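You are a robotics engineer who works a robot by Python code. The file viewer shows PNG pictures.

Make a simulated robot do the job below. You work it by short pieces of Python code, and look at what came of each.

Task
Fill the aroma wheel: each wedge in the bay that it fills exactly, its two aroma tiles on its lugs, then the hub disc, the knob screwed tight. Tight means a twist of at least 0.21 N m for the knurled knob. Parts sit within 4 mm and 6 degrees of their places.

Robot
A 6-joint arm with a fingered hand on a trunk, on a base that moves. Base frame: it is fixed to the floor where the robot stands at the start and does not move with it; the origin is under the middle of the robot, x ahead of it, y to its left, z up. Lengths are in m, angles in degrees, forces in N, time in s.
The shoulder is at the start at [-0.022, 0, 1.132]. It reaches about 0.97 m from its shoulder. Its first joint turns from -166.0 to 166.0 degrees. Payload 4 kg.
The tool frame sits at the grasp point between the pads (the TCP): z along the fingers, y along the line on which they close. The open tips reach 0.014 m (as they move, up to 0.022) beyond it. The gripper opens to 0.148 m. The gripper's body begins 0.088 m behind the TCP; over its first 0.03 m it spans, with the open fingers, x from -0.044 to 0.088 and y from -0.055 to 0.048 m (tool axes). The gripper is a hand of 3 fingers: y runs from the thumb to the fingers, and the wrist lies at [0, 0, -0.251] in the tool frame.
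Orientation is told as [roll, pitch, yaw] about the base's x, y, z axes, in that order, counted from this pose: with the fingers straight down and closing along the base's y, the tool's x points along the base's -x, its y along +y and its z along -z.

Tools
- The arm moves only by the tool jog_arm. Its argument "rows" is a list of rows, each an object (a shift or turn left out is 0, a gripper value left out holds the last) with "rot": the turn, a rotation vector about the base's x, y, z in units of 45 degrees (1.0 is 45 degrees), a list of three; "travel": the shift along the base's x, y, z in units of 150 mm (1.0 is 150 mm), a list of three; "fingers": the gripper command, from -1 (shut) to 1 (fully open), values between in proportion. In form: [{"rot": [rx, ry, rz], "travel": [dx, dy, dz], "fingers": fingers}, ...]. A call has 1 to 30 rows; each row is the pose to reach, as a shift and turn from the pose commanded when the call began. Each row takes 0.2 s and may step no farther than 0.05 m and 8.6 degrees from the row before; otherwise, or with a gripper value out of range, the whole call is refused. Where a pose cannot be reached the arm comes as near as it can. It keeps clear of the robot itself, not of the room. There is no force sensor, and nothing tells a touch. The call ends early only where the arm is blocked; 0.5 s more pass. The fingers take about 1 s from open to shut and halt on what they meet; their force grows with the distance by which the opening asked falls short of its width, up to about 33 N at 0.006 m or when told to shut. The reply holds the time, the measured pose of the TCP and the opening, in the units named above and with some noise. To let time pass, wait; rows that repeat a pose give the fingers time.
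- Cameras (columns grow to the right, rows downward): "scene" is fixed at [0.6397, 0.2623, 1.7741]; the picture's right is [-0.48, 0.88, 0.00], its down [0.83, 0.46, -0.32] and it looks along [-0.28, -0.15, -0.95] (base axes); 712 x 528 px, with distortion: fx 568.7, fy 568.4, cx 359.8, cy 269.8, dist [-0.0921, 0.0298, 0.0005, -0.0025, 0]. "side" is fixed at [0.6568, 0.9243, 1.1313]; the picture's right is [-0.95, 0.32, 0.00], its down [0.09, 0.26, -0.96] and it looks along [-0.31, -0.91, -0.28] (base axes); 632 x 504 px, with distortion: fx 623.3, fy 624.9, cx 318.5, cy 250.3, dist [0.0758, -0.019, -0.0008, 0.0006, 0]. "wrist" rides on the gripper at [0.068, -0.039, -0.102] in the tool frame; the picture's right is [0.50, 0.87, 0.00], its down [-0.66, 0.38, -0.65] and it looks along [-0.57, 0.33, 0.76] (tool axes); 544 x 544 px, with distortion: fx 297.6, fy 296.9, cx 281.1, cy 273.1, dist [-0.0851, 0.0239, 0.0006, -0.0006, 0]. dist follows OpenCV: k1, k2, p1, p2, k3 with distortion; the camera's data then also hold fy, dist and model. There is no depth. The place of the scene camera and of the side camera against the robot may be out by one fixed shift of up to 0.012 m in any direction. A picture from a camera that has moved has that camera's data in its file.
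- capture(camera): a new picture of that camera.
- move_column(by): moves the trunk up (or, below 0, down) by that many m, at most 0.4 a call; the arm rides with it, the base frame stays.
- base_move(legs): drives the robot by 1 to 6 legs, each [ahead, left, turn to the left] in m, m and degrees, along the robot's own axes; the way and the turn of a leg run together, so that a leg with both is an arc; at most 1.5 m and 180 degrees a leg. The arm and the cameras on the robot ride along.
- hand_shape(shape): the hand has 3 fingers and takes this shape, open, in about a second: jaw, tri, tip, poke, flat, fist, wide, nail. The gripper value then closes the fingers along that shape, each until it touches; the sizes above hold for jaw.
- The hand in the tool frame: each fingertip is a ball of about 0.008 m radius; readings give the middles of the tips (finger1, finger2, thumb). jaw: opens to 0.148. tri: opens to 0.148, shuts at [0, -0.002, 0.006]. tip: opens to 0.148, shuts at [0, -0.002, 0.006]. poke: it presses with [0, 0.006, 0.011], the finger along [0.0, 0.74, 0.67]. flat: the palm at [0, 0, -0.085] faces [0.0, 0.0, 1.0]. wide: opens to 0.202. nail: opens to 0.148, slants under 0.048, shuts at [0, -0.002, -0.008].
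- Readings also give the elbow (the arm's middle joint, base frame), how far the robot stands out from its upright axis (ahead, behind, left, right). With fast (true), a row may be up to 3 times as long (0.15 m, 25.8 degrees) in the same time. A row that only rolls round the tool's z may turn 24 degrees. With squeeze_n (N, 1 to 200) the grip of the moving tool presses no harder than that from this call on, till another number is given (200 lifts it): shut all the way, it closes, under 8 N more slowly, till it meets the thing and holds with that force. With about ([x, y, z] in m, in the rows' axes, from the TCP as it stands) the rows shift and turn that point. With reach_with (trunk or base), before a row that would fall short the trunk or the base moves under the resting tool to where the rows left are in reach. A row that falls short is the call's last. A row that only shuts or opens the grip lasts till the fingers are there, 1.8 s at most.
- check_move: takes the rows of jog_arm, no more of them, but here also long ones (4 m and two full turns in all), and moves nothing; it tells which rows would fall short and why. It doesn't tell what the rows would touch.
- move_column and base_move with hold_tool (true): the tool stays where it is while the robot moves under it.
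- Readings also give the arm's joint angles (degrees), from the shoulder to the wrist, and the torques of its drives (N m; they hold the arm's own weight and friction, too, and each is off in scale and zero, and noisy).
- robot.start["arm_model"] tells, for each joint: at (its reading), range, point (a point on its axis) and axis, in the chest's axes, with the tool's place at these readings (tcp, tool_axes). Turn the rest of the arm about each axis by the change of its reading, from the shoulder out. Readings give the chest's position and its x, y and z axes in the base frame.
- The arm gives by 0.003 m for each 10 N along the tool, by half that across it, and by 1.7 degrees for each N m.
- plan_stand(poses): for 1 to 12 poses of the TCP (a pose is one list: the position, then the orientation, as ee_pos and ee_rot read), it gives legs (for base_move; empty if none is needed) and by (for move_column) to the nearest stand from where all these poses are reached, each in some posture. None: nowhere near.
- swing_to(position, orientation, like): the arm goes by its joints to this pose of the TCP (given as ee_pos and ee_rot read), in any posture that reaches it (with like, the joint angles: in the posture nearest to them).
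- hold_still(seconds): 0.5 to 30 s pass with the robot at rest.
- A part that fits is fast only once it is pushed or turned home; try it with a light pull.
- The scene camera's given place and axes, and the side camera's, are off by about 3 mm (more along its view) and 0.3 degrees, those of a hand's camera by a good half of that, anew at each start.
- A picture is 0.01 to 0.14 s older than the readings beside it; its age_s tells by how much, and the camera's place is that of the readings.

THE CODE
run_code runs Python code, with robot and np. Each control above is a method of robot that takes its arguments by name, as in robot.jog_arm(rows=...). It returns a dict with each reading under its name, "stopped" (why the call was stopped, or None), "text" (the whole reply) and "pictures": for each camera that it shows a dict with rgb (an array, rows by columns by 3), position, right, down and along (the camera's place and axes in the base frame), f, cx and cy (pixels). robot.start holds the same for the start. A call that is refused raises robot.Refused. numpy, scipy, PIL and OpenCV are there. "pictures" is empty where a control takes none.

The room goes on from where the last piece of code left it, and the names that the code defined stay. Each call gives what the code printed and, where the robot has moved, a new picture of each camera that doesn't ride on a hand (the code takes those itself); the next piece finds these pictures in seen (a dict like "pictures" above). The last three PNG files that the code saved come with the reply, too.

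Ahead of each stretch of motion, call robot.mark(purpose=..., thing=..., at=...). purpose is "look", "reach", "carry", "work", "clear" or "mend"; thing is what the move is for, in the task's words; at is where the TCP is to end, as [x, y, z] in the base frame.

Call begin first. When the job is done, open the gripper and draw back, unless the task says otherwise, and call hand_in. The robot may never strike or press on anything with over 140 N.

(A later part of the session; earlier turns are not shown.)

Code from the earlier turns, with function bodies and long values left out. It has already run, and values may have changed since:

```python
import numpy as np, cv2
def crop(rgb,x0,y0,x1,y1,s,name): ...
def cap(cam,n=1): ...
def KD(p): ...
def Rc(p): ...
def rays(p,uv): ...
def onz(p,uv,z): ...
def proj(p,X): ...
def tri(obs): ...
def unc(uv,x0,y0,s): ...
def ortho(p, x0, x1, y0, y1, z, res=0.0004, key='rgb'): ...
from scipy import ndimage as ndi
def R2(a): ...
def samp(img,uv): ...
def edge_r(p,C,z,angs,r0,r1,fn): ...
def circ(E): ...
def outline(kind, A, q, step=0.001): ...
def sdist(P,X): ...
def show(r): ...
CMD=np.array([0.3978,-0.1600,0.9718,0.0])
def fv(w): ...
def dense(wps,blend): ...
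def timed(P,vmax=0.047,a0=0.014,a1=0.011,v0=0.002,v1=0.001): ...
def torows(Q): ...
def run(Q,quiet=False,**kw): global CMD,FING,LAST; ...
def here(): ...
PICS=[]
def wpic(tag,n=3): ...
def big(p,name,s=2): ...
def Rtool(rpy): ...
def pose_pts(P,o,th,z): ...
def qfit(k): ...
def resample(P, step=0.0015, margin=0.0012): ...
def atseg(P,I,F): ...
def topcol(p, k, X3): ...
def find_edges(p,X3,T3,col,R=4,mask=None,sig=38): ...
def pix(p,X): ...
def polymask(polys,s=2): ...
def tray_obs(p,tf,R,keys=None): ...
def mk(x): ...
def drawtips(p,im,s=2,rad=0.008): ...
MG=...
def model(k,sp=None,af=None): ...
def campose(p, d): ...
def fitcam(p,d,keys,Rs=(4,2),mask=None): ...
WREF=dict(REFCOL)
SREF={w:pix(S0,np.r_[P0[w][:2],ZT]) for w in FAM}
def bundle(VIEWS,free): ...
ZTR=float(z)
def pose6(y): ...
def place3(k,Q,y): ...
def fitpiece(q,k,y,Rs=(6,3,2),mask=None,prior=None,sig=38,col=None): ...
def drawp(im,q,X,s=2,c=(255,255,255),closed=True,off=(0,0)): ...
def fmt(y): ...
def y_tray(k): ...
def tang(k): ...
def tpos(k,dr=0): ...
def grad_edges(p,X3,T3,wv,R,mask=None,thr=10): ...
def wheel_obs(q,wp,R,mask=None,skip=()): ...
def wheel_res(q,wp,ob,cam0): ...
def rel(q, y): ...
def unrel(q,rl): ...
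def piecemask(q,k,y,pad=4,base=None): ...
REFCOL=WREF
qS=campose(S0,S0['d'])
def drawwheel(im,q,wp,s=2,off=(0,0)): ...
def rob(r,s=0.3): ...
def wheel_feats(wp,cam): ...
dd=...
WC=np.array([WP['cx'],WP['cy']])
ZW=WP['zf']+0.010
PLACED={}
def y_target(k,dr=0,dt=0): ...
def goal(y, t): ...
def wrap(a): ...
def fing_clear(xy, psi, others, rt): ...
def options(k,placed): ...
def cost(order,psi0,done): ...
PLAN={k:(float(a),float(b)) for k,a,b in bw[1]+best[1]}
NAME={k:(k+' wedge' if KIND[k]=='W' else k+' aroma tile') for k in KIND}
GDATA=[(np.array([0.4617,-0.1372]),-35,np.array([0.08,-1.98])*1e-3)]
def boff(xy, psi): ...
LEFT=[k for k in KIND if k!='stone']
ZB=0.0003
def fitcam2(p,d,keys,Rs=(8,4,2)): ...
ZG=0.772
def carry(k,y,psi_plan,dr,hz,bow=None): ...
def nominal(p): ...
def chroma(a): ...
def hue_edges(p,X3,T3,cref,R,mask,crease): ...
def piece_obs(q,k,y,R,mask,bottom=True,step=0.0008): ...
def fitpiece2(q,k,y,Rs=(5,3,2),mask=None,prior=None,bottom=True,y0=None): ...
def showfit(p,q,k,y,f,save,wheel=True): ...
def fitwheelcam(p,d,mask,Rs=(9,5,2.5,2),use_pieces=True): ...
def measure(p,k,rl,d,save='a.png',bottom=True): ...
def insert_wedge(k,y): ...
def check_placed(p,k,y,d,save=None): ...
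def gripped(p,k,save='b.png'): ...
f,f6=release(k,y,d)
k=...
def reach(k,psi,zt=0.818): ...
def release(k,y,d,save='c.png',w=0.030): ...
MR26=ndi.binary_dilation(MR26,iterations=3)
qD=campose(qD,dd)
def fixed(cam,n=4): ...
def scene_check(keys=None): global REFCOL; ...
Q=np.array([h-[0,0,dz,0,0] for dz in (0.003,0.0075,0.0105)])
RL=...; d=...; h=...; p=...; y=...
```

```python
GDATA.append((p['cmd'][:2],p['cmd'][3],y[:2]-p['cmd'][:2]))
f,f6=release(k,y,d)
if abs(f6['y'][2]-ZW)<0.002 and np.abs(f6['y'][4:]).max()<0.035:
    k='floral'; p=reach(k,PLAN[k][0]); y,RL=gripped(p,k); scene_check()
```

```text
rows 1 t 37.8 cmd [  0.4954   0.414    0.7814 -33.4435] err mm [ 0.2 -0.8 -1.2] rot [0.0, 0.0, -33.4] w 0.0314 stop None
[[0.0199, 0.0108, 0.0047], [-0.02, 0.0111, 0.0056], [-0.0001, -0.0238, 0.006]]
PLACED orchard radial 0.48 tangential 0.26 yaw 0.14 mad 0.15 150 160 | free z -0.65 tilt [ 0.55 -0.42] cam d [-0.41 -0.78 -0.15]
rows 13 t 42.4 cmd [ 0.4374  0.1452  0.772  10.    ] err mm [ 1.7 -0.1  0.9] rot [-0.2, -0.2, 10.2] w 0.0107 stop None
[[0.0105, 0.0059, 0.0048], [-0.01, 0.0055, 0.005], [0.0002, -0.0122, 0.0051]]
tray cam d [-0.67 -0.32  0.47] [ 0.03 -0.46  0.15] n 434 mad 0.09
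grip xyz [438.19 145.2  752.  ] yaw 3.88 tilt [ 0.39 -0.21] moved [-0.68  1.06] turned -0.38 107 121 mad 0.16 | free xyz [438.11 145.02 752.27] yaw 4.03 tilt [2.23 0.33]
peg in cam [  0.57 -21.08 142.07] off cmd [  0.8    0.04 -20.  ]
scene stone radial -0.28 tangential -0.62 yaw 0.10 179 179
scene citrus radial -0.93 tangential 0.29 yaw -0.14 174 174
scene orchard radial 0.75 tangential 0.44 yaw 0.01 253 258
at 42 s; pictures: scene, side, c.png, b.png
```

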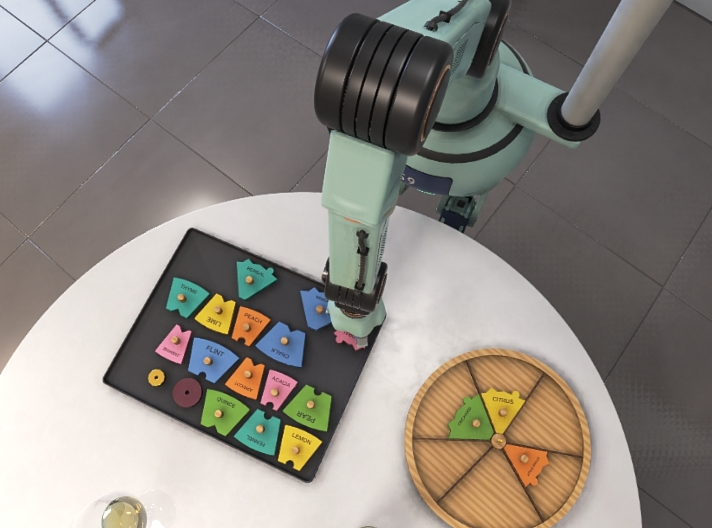

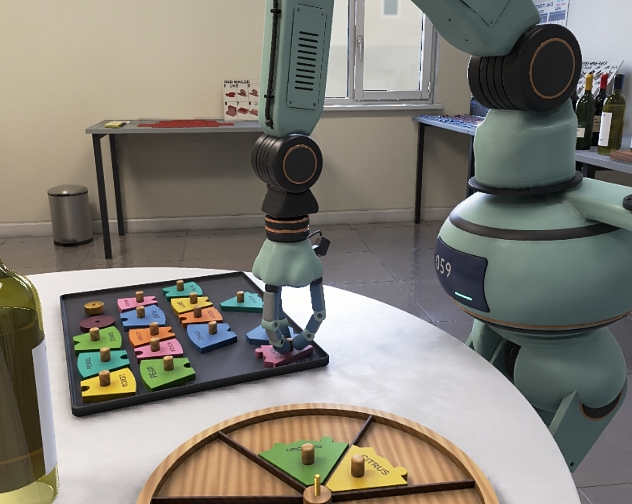

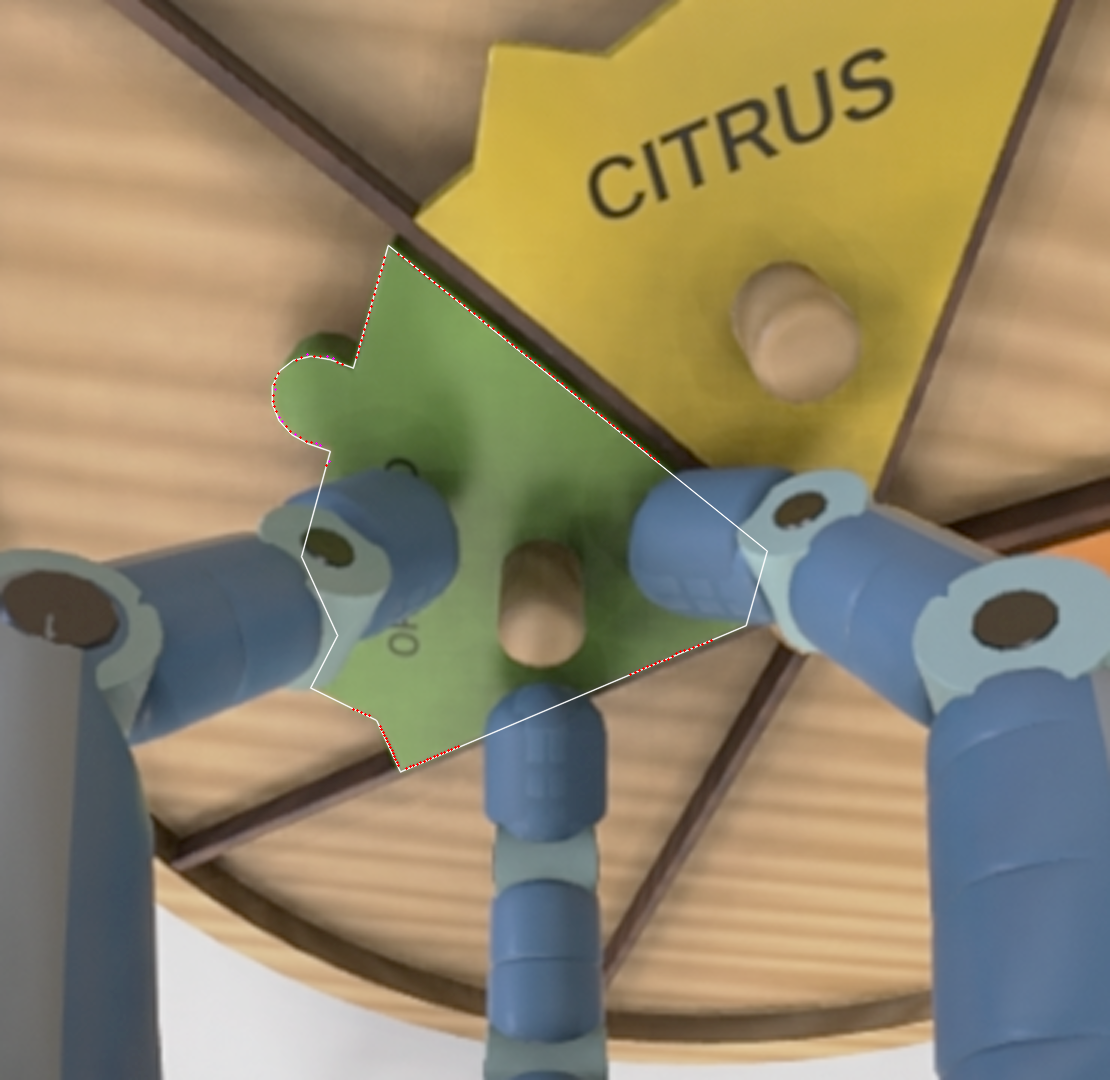

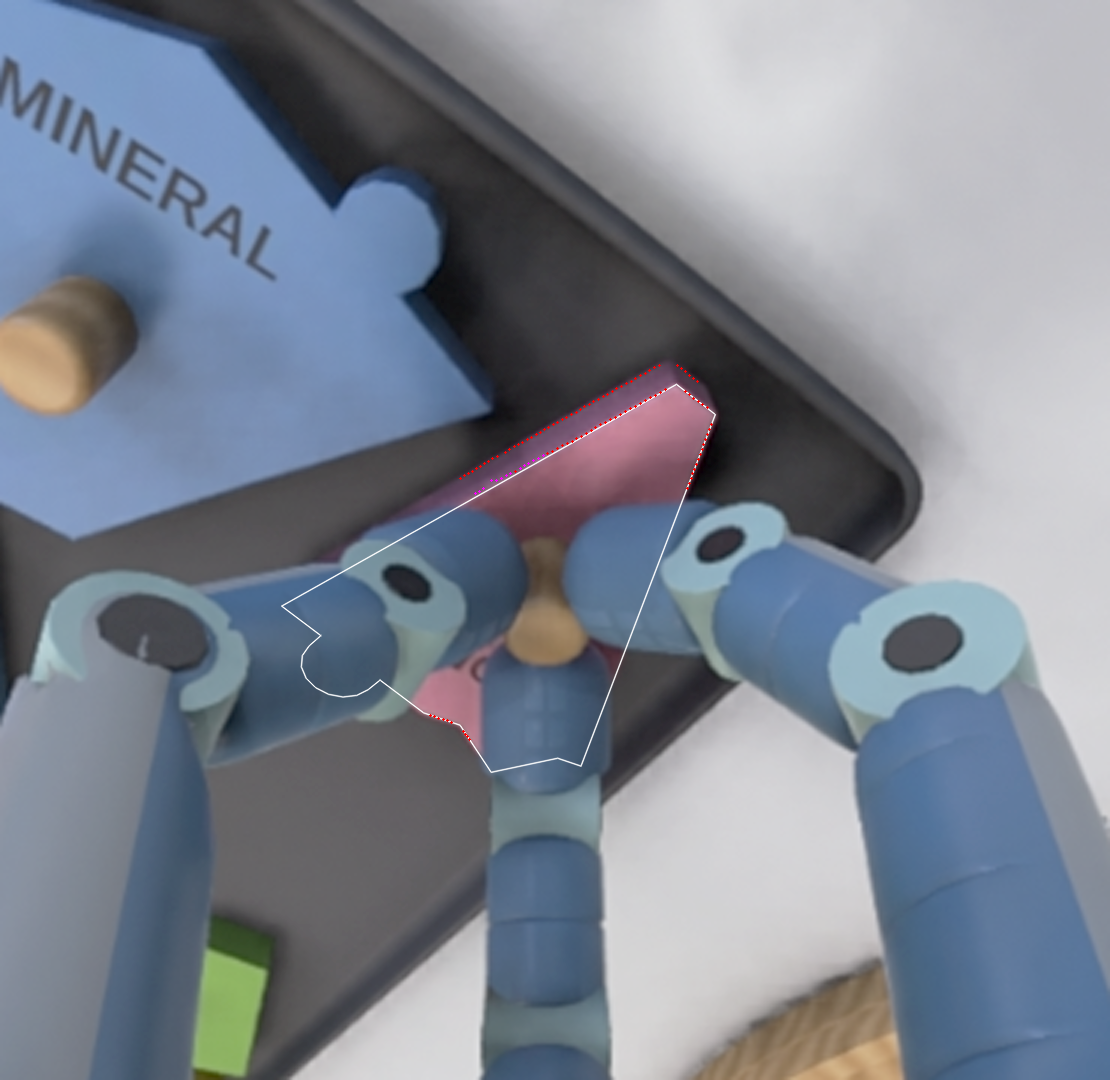

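```python
def insert_wedge(k,y,dr=0.0045):
    z0=y[2]-ZW
    G1=goal(y,y_target(k,dr)); G2=goal(y,y_target(k,-0.0010))
    up=lambda G,dz:G+[0,0,dz,0,0]
    Q=np.array([up(G1,min(z0-0.001,0.011)),up(G1,0.0075),up(G1,0.0035),up(G1*0.4+G2*0.6,0.0010),up(G2,0.0001)])
    r=run(Q); return wpic('in '+k)
p=carry(k,y,PLAN[k][1],0.0045,0.013)
y,RL,d,q=measure(p,k,RL,np.zeros(6))
```

```text
rows 13 t 45.5 cmd [  0.5434   0.4273   0.7941 -35.3283] err mm [-0.8 -1.2 -0.3] rot [0.1, 0.1, -35.5] w 0.0107 stop None
[[0.0105, 0.0059, 0.0048], [-0.01, 0.0055, 0.005], [0.0002, -0.0122, 0.0051]]
in hand moved [ 0.17 -0.18 -0.03] [-0.06  0.17 -0.59] peg in cam [  0.41 -20.96 142.22]
cam d [-0.83 -0.68  0.5 ] [ 0.06 -0.19 -0.26] n (441, 209) mad 0.14 sd [0.05 0.06 0.05]
piece xyz [545.41 426.97 773.81] yaw -41.91 tilt [ 0.66 -0.86] n 104 93 mad 0.12 sd [0.13 0.07 0.3 ] | free: xyz [544.97 426.94 774.74] yaw -41.56 tilt [ 2.18 -1.23]
OFF target: radial 4.22 tangential 0.22 z 12.75 yaw -0.46
at 45 s; pictures: scene, side, a.png
```

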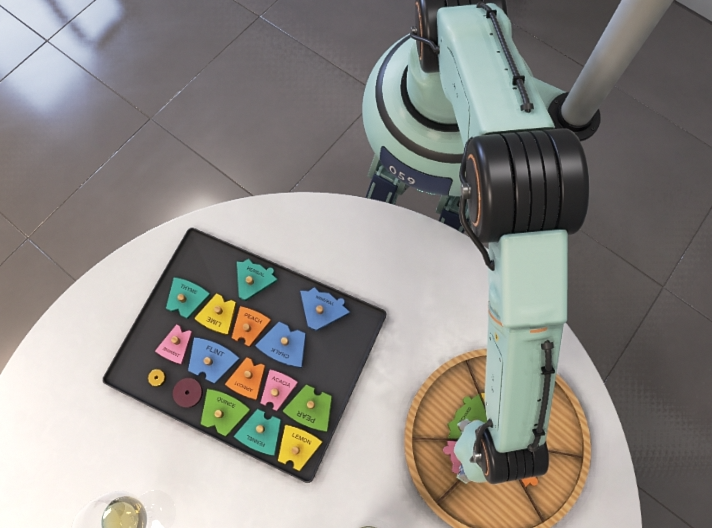

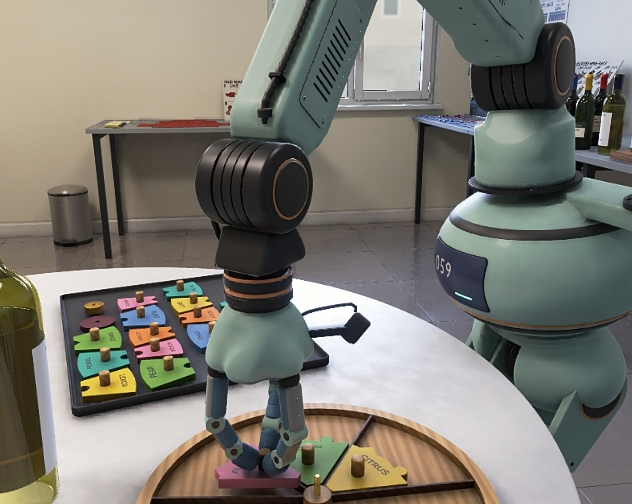

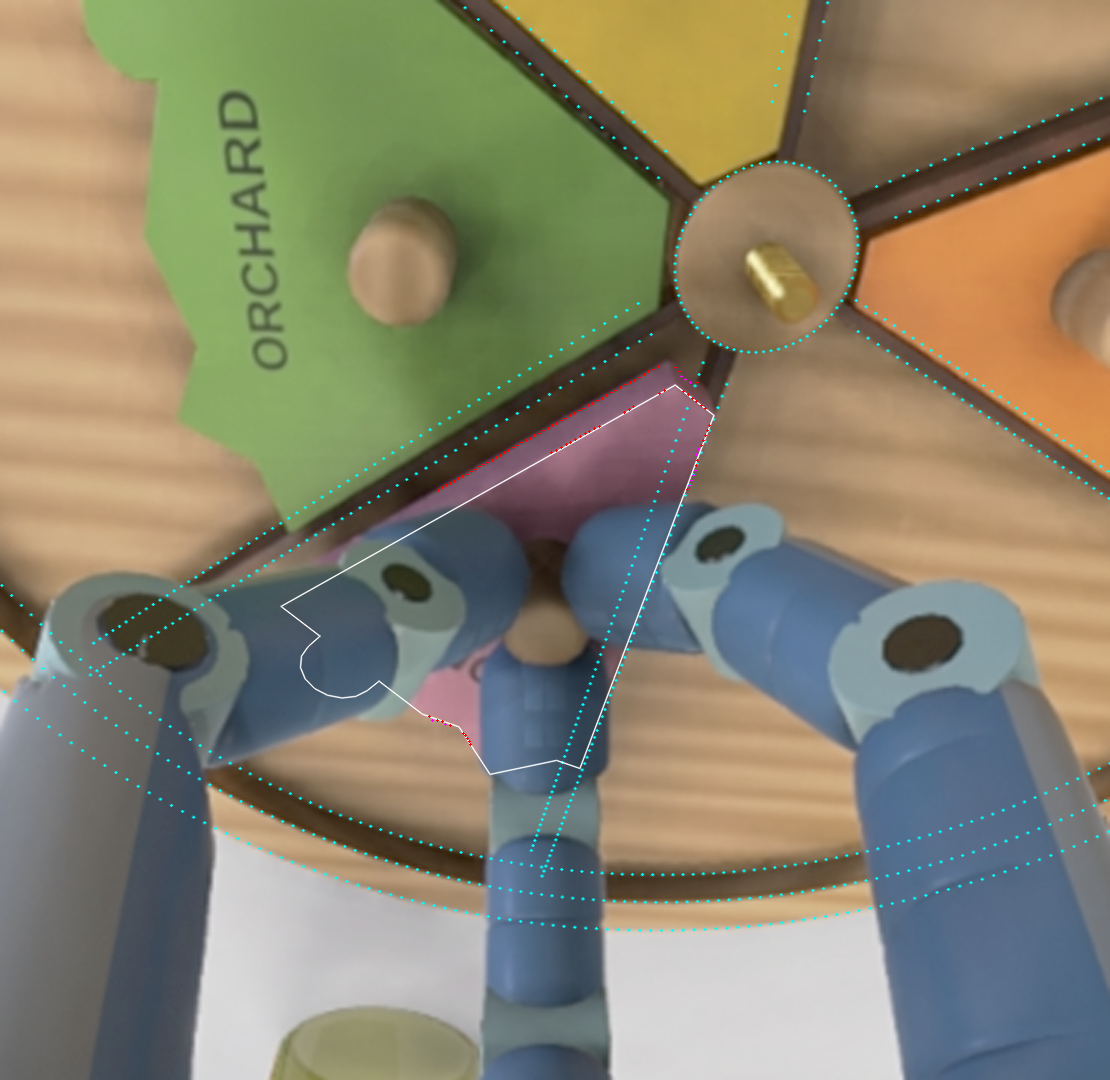

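```python
def gd(p,y): GDATA.append((p['cmd'][:2],p['cmd'][3],y[:2]-p['cmd'][:2]))
def finish(k,y,d,nxt):
    f,f6=release(k,y,d)
    t=y_target(k); e=f['y']-t
    if np.linalg.norm(e[:2])<0.0022 and f['inl']>0.75*f['n'] and abs(f6['y'][2]-ZW)<0.0025 and np.abs(f6['y'][4:]).max()<0.045 and nxt:
        p=reach(nxt,PLAN[nxt][0]); yy,rl=gripped(p,nxt); scene_check([k]); return nxt,p,yy,rl
    print('NOT going on'); return k,PICS[-1],f['y'],None
gd(p,y); p=insert_wedge(k,y,0.005); y,RL,d,q=measure(p,k,RL,d,bottom=False)
if y[2]-ZW<0.002:
    k,p,y,RL=finish(k,y,d,'herbal')
```

```text
rows 5 t 46.8 cmd [  0.5393   0.4306   0.7814 -34.8676] err mm [ 0.4 -1.5 -0.4] rot [0.1, 0.2, -35.1] w 0.0107 stop None
in hand moved [ 0.04 -0.38  0.18] [-0.24  0.05 -0.15] peg in cam [  0.03 -20.79 142.13]
cam d [-0.87 -0.53  0.29] [ 0.09 -0.21 -0.25] n (401, 178) mad 0.11 sd [0.05 0.05 0.05]
piece xyz [541.38 430.2  761.16] yaw -41.68 tilt [ 0.74 -1.03] n 72 72 mad 0.08 sd [0.15 0.07 0.31] | free: xyz [542.34 430.46 759.61] yaw -41.72 tilt [ 2.2  -4.02]
OFF target: radial -0.94 tangential -0.03 z 0.10 yaw -0.24
rows 1 t 47.9 cmd [  0.5393   0.4306   0.7814 -34.8676] err mm [ 0.1 -1.3 -0.8] rot [0.1, 0.3, -35.1] w 0.031 stop None
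[[0.0202, 0.0106, 0.0058], [-0.0201, 0.0106, 0.006], [0.0001, -0.0223, 0.0056]]
PLACED floral radial -1.20 tangential -0.27 yaw 0.01 mad 0.11 87 87 | free z 0.39 tilt [0.63 0.73] cam d [-1.16 -0.35 -0.03]
rows 17 t 53.1 cmd [ 0.4616 -0.0702  0.772   5.    ] err mm [ 0.1 -0.6 -0.4] rot [0.1, -0.2, 5.1] w 0.0102 stop None
[[0.0099, 0.0055, 0.0055], [-0.0101, 0.0062, 0.005], [0.0002, -0.0121, 0.005]]
tray cam d [-1.2  -1.37 -0.47] [ 0.18 -0.38  0.13] n 801 mad 0.08
grip xyz [462.   -71.31 752.51] yaw 184.63 tilt [ 0.28 -0.08] moved [-0.1   0.33] turned 0.16 157 159 mad 0.11 | free xyz [462.   -71.26 752.6 ] yaw 184.81 tilt [ 0.89 -0.11]
peg in cam [ -0.14 -19.5  141.63] off cmd [  0.41  -1.08 -19.49]
scene floral radial -0.58 tangential 0.00 yaw 0.11 208 208
at 53 s; pictures: scene, side, a.png, c.png, b.png
```

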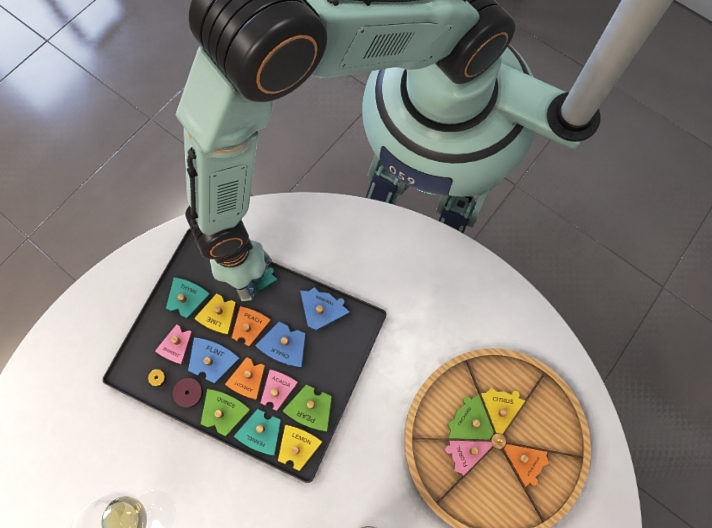

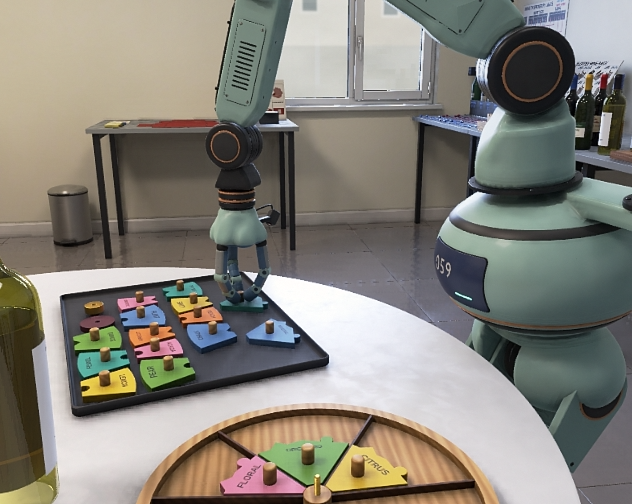

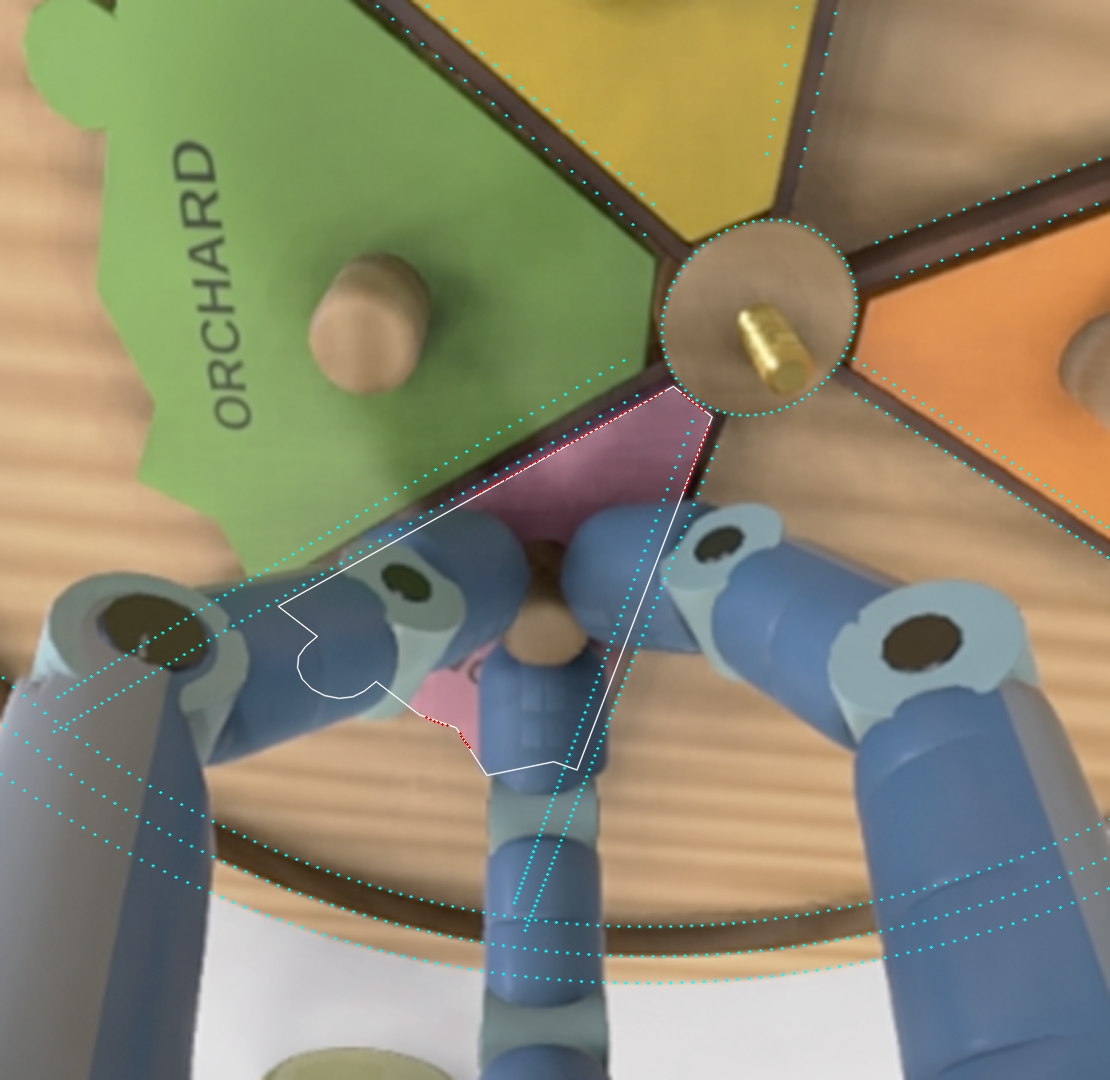

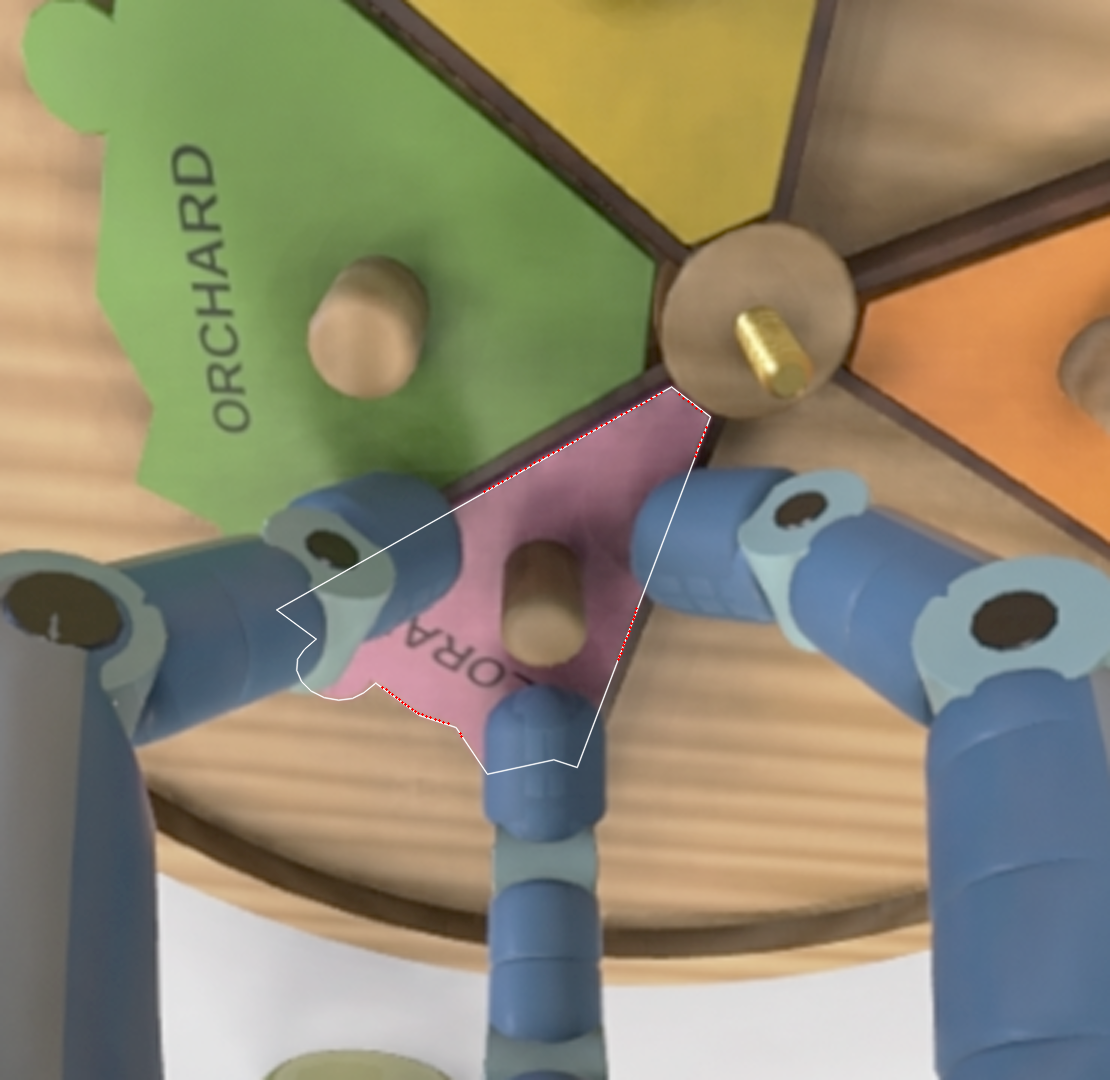

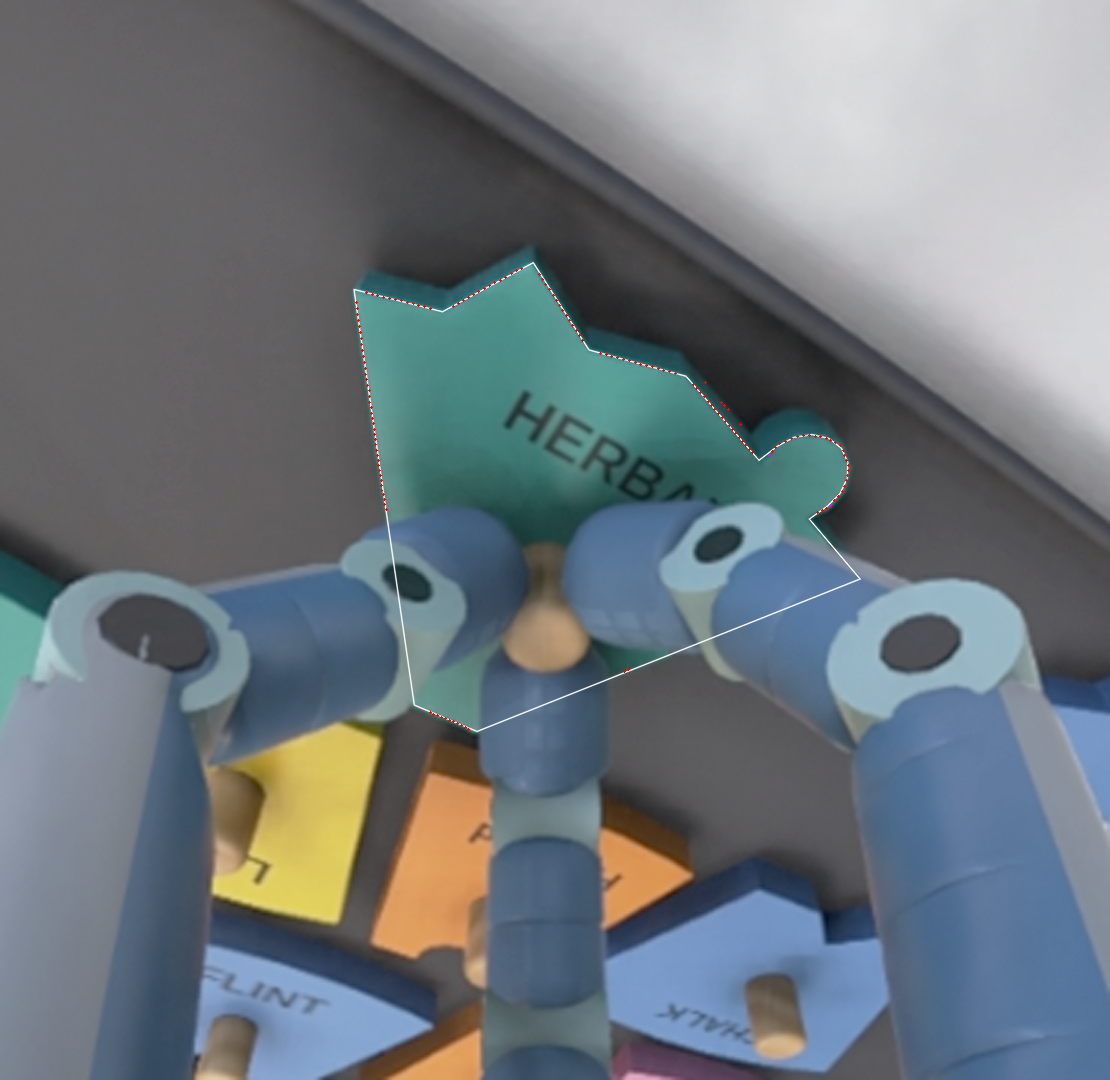

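```python
def do_wedge(k,y,RL,nxt):
    p=carry(k,y,PLAN[k][1],0.0045,0.0135)
    print('finger gap mm',fing_clear(tpos(k),CMD[3],[(v[:2],0.0065) for v in PLACED.values()]+[(WC,0.003)],0.023)*1000)
    y,RL,d,q=measure(p,k,RL,np.zeros(6)); gd(p,y)
    e=y-y_target(k,0.0045)
    if np.linalg.norm(e[:2])>0.004 or abs(wrap(np.degrees(e[3])))>3 or np.abs(y[4:]).max()>0.05: print('check'); return k,p,y,RL,d
    p=insert_wedge(k,y); y,RL,d,q=measure(p,k,RL,d,bottom=False,save=None)
    if y[2]-ZW>0.002: print('not down'); return k,p,y,RL,d
    return finish(k,y,d,nxt)+(d,)
k,p,y,RL,d=do_wedge(k,y,RL,'mineral')
```

```text
rows 18 t 57.2 cmd [  0.4627   0.4978   0.7941 -41.0758] err mm [-1.3 -1.6 -1.6] rot [-0.3, 0.0, -41.0] w 0.0101 stop None
[[0.0097, 0.0043, 0.005], [-0.0101, 0.0062, 0.005], [0.0002, -0.0121, 0.005]]
finger gap mm 6.749098268460411
in hand moved [ 0.41 -0.07  0.21] [1.11 0.34 0.38] peg in cam [ -0.13 -19.05 141.74]
cam d [-1.79 -0.17  0.  ] [-0.34  0.    0.07] n (682, 171) mad 0.14 sd [0.05 0.04 0.04]
piece xyz [464.58 497.52 774.76] yaw 139.60 tilt [0.28 0.53] n 238 231 mad 0.17 sd [0.05 0.04 0.11] | free: xyz [464.57 497.52 774.79] yaw 139.59 tilt [0.3  0.62]
OFF target: radial 4.47 tangential 0.41 z 13.70 yaw 1.05
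rows 5 t 58.5 cmd [  0.4671   0.4945   0.7805 -42.1222] err mm [-1.8 -0.7  0.3] rot [0.2, -0.1, -42.1] w 0.0101 stop None
in hand moved [-0.24  0.02 -0.29] [0.31 0.23 0.23] peg in cam [ -0.16 -19.42 141.8 ]
cam d [-2.49  0.36  0.33] [-0.11 -0.41  0.09] n (614, 180) mad 0.14 sd [0.04 0.04 0.04]
piece xyz [468.83 495.15 761.69] yaw 138.89 tilt [0.75 0.33] n 152 147 mad 0.12 sd [0.06 0.05 0.11] | free: xyz [468.83 495.15 761.68] yaw 138.90 tilt [0.82 0.34]
OFF target: radial -0.29 tangential -0.63 z 0.64 yaw 0.34
rows 1 t 59.5 cmd [  0.4671   0.4945   0.7805 -42.1222] err mm [ 0.2 -0.1  0.2] rot [0.2, -0.1, -42.1] w 0.0311 stop None
[[0.0202, 0.0107, 0.0062], [-0.0192, 0.0111, 0.0058], [-0.0002, -0.0228, 0.0062]]
PLACED herbal radial 0.01 tangential -0.46 yaw 0.19 mad 0.19 124 150 | free z -0.78 tilt [ 0.39 -0.59] cam d [-2.02  0.43  0.34]
rows 15 t 64.2 cmd [0.4472 0.0735 0.772  0.    ] err mm [ 1.6 -2.1 -0.3] rot [-0.1, -0.2, -0.2] w 0.0112 stop None
[[0.0093, 0.0059, 0.0039], [-0.0102, 0.0061, 0.0049], [0.001, -0.0117, 0.0047]]
tray cam d [ 0.45 -2.63 -0.  ] [-0.   -0.28 -0.06] n 526 mad 0.08
grip xyz [449.76  71.21 753.  ] yaw 185.22 tilt [ 0.63 -0.43] moved [ 1.59 -1.35] turned 0.65 237 283 mad 0.18 | free xyz [449.68  71.11 753.41] yaw 185.55 tilt [ 1.96 -0.46]
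peg in cam [  0.06 -19.25 141.5 ] off cmd [  2.51  -2.3  -19.  ]
scene herbal radial -0.32 tangential -0.03 yaw -0.45 118 118
at 64 s; pictures: scene, side, a.png, c.png, b.png
```

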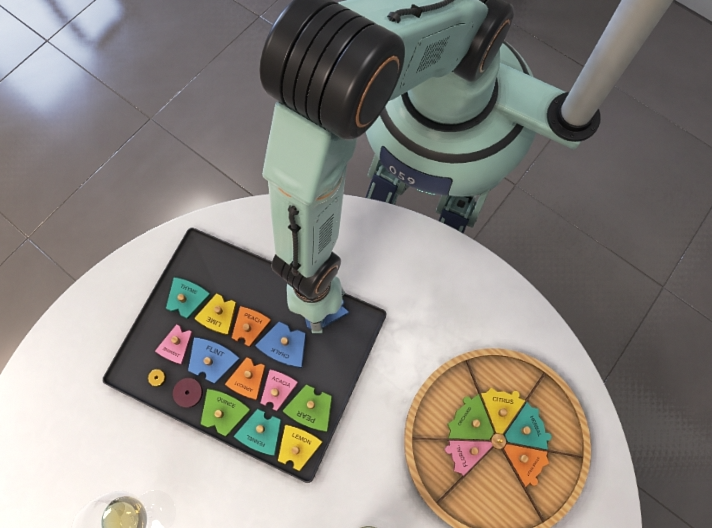

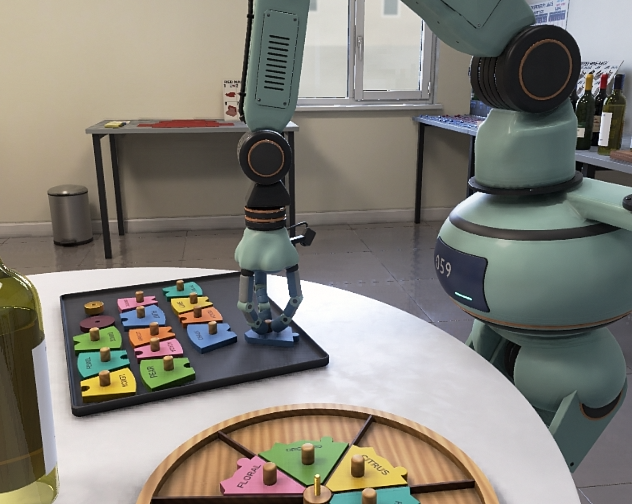

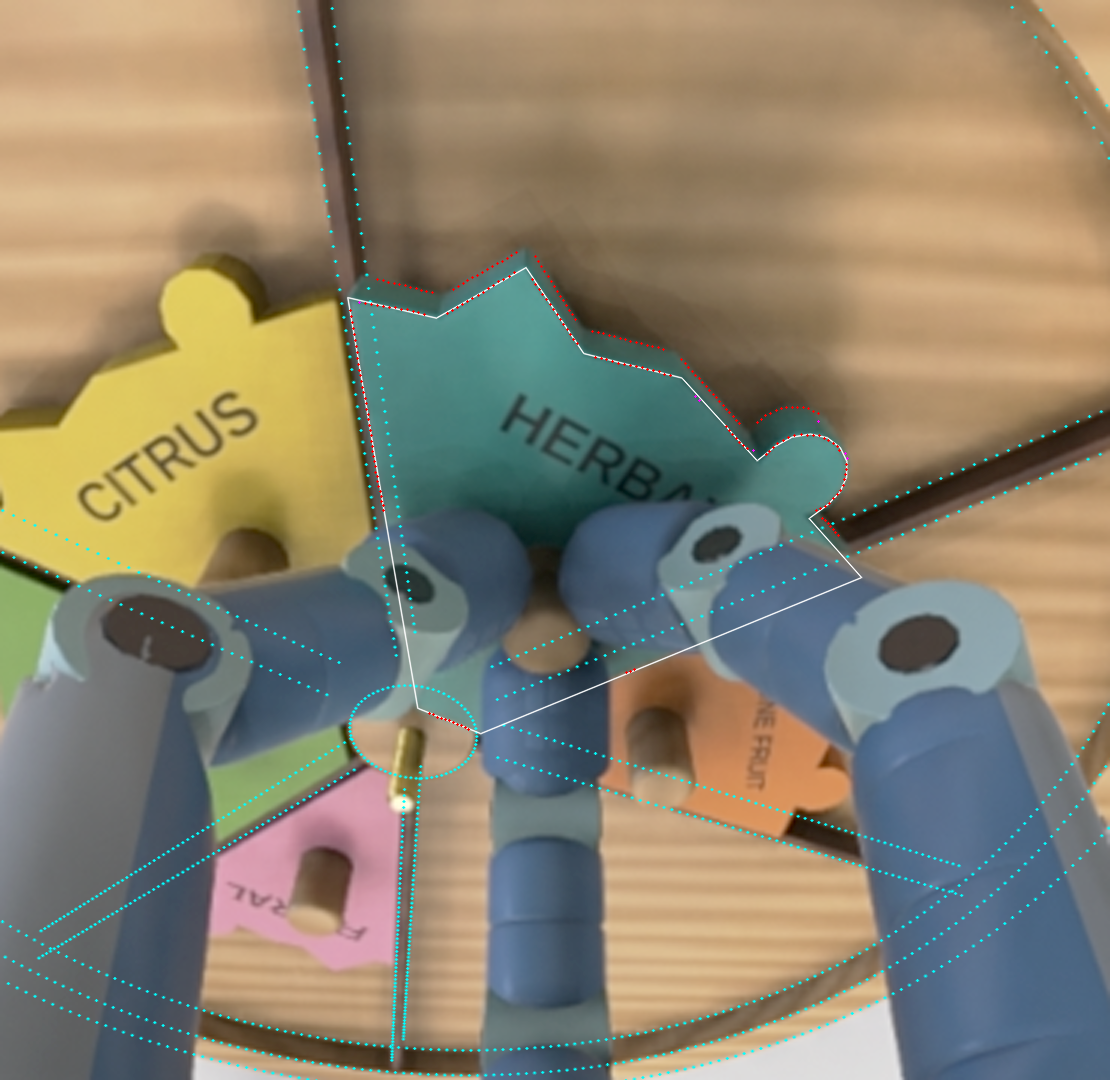

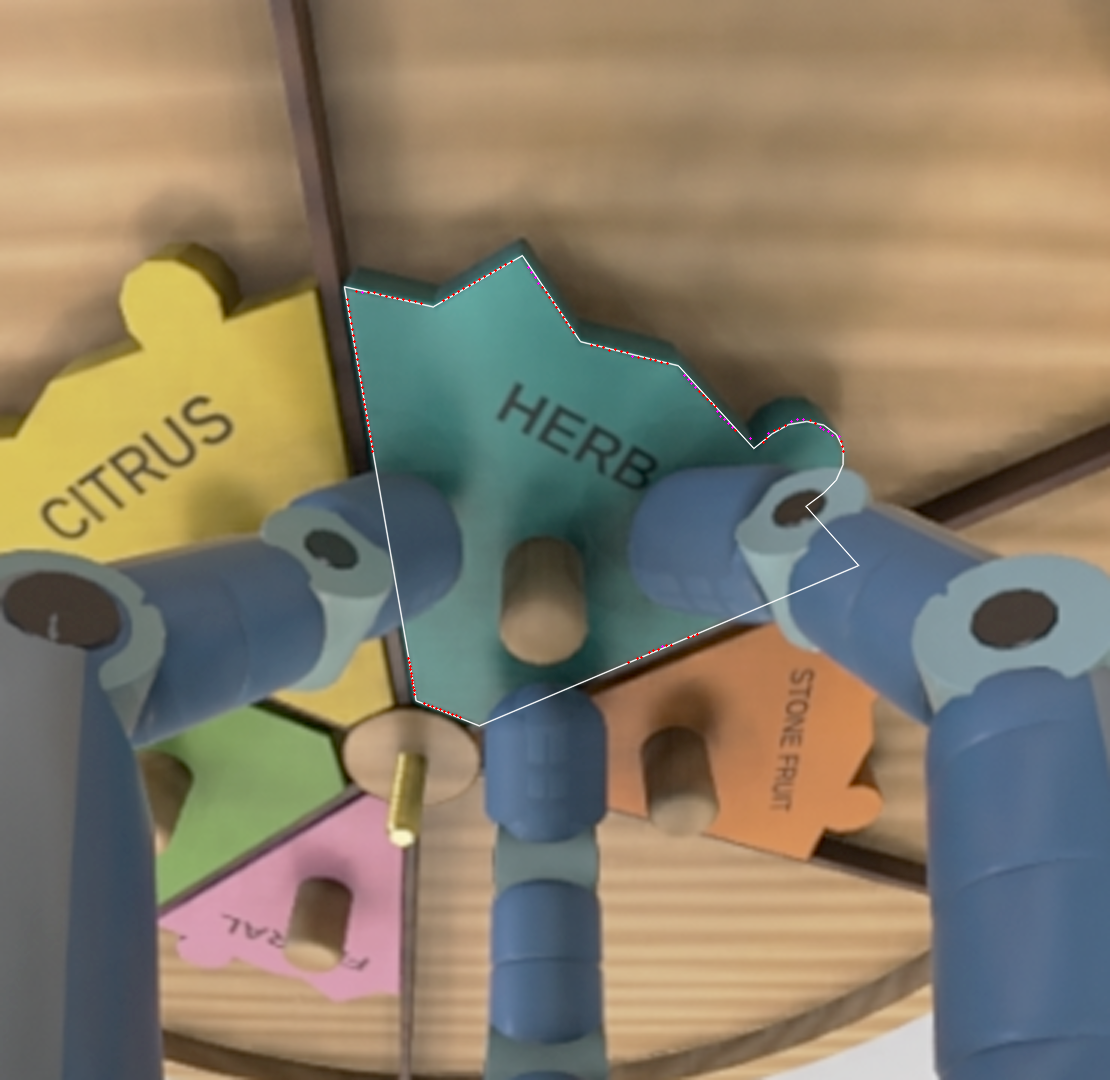

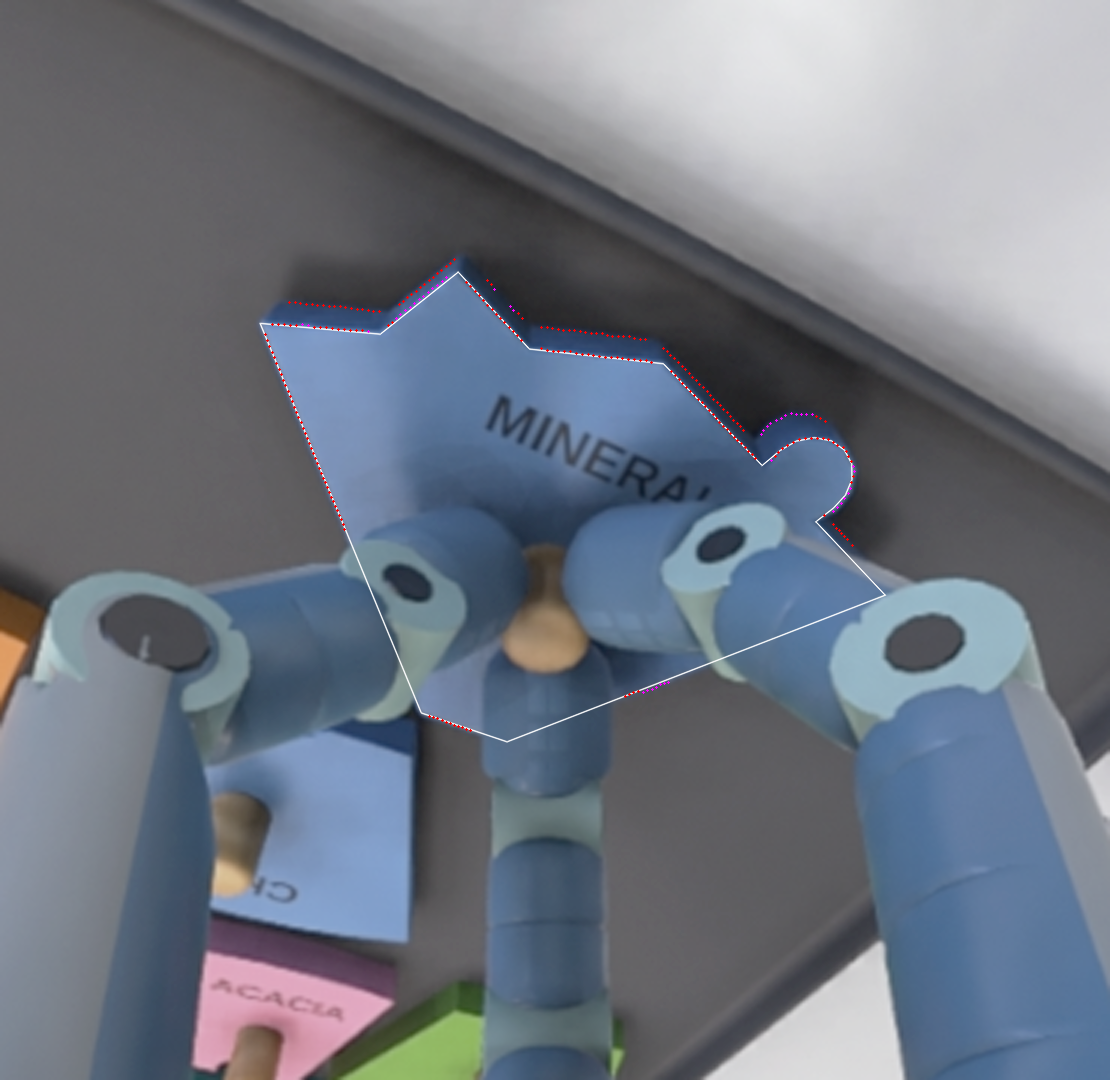

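```python
k,p,y,RL,d=do_wedge(k,y,RL,None)
```

```text
rows 26 t 69.9 cmd [   0.5536    0.4784    0.7936 -166.6705] err mm [ 0.3 -2.4 -0.8] rot [0.1, -0.1, -166.9] w 0.0 stop None
[[0.0044, 0.0031, 0.0055], [-0.006, 0.0029, 0.0052], [0.0005, -0.0072, 0.0054]]
finger gap mm 7.7391926768062795
Traceback (most recent call last):
  File "code36", line 2, in <module>
    k,p,y,RL,d=do_wedge(k,y,RL,None)
               ~~~~~~~~^^^^^^^^^^^^^
  File "code35", line 5, in do_wedge
    y,RL,d,q=measure(p,k,RL,np.zeros(6)); gd(p,y)
             ~~~~~~~^^^^^^^^^^^^^^^^^^^^
  File "code27", line 91, in measure
    f=fitpiece2(qn,k,y,Rs=(5,3,2),mask=MG,prior=[0.002,0.002,0.0004,0.05,0.007,0.007],bottom=bottom); rl2=rel(qn,f['y'])
                                                                                                                 ~^^^^^
TypeError: 'NoneType' object is not subscriptable
at 70 s; pictures: scene, side
```

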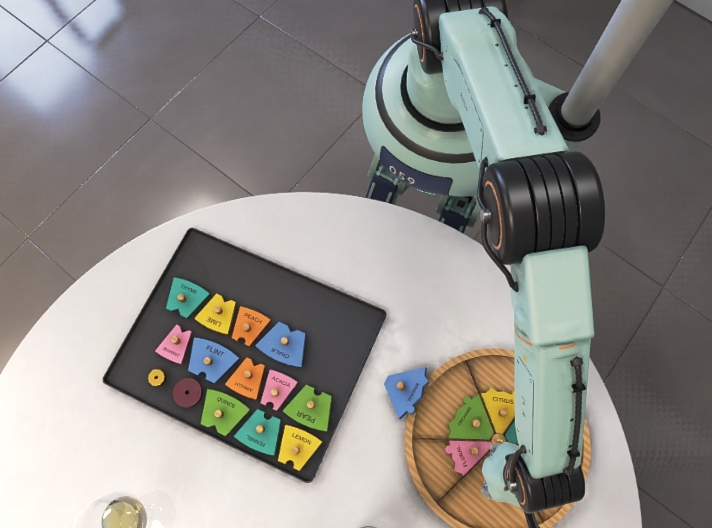

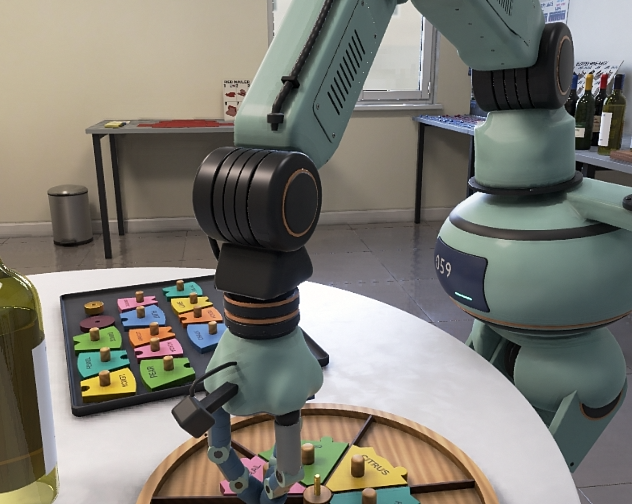

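```python
p=PICS[-1]; big(p,'a.png')
S=fixed('scene',6); crop(S['rgb'],365,345,465,445,10,'b.png')
q,d,n,mad,sd=fitwheelcam(p,np.zeros(6),MG); print(d[:3]*1000,np.degrees(d[3:]),n,mad); qw=q
scene_check(['citrus','orchard','floral'])
print(onz(S,[(400.5,385)],0.775))
```

```text
[ 0.6216 -0.176   0.3714] [-0.1683  0.2321 -0.3136] (581, 234) 0.16805582575028605
scene citrus radial -1.01 tangential 0.14 yaw -0.47 97 102
scene orchard radial 0.75 tangential 0.43 yaw 0.02 258 258
scene floral radial -0.56 tangential -0.03 yaw 0.14 202 206
[[0.502  0.2679 0.775 ]]
at 70 s; pictures: a.png, b.png
```

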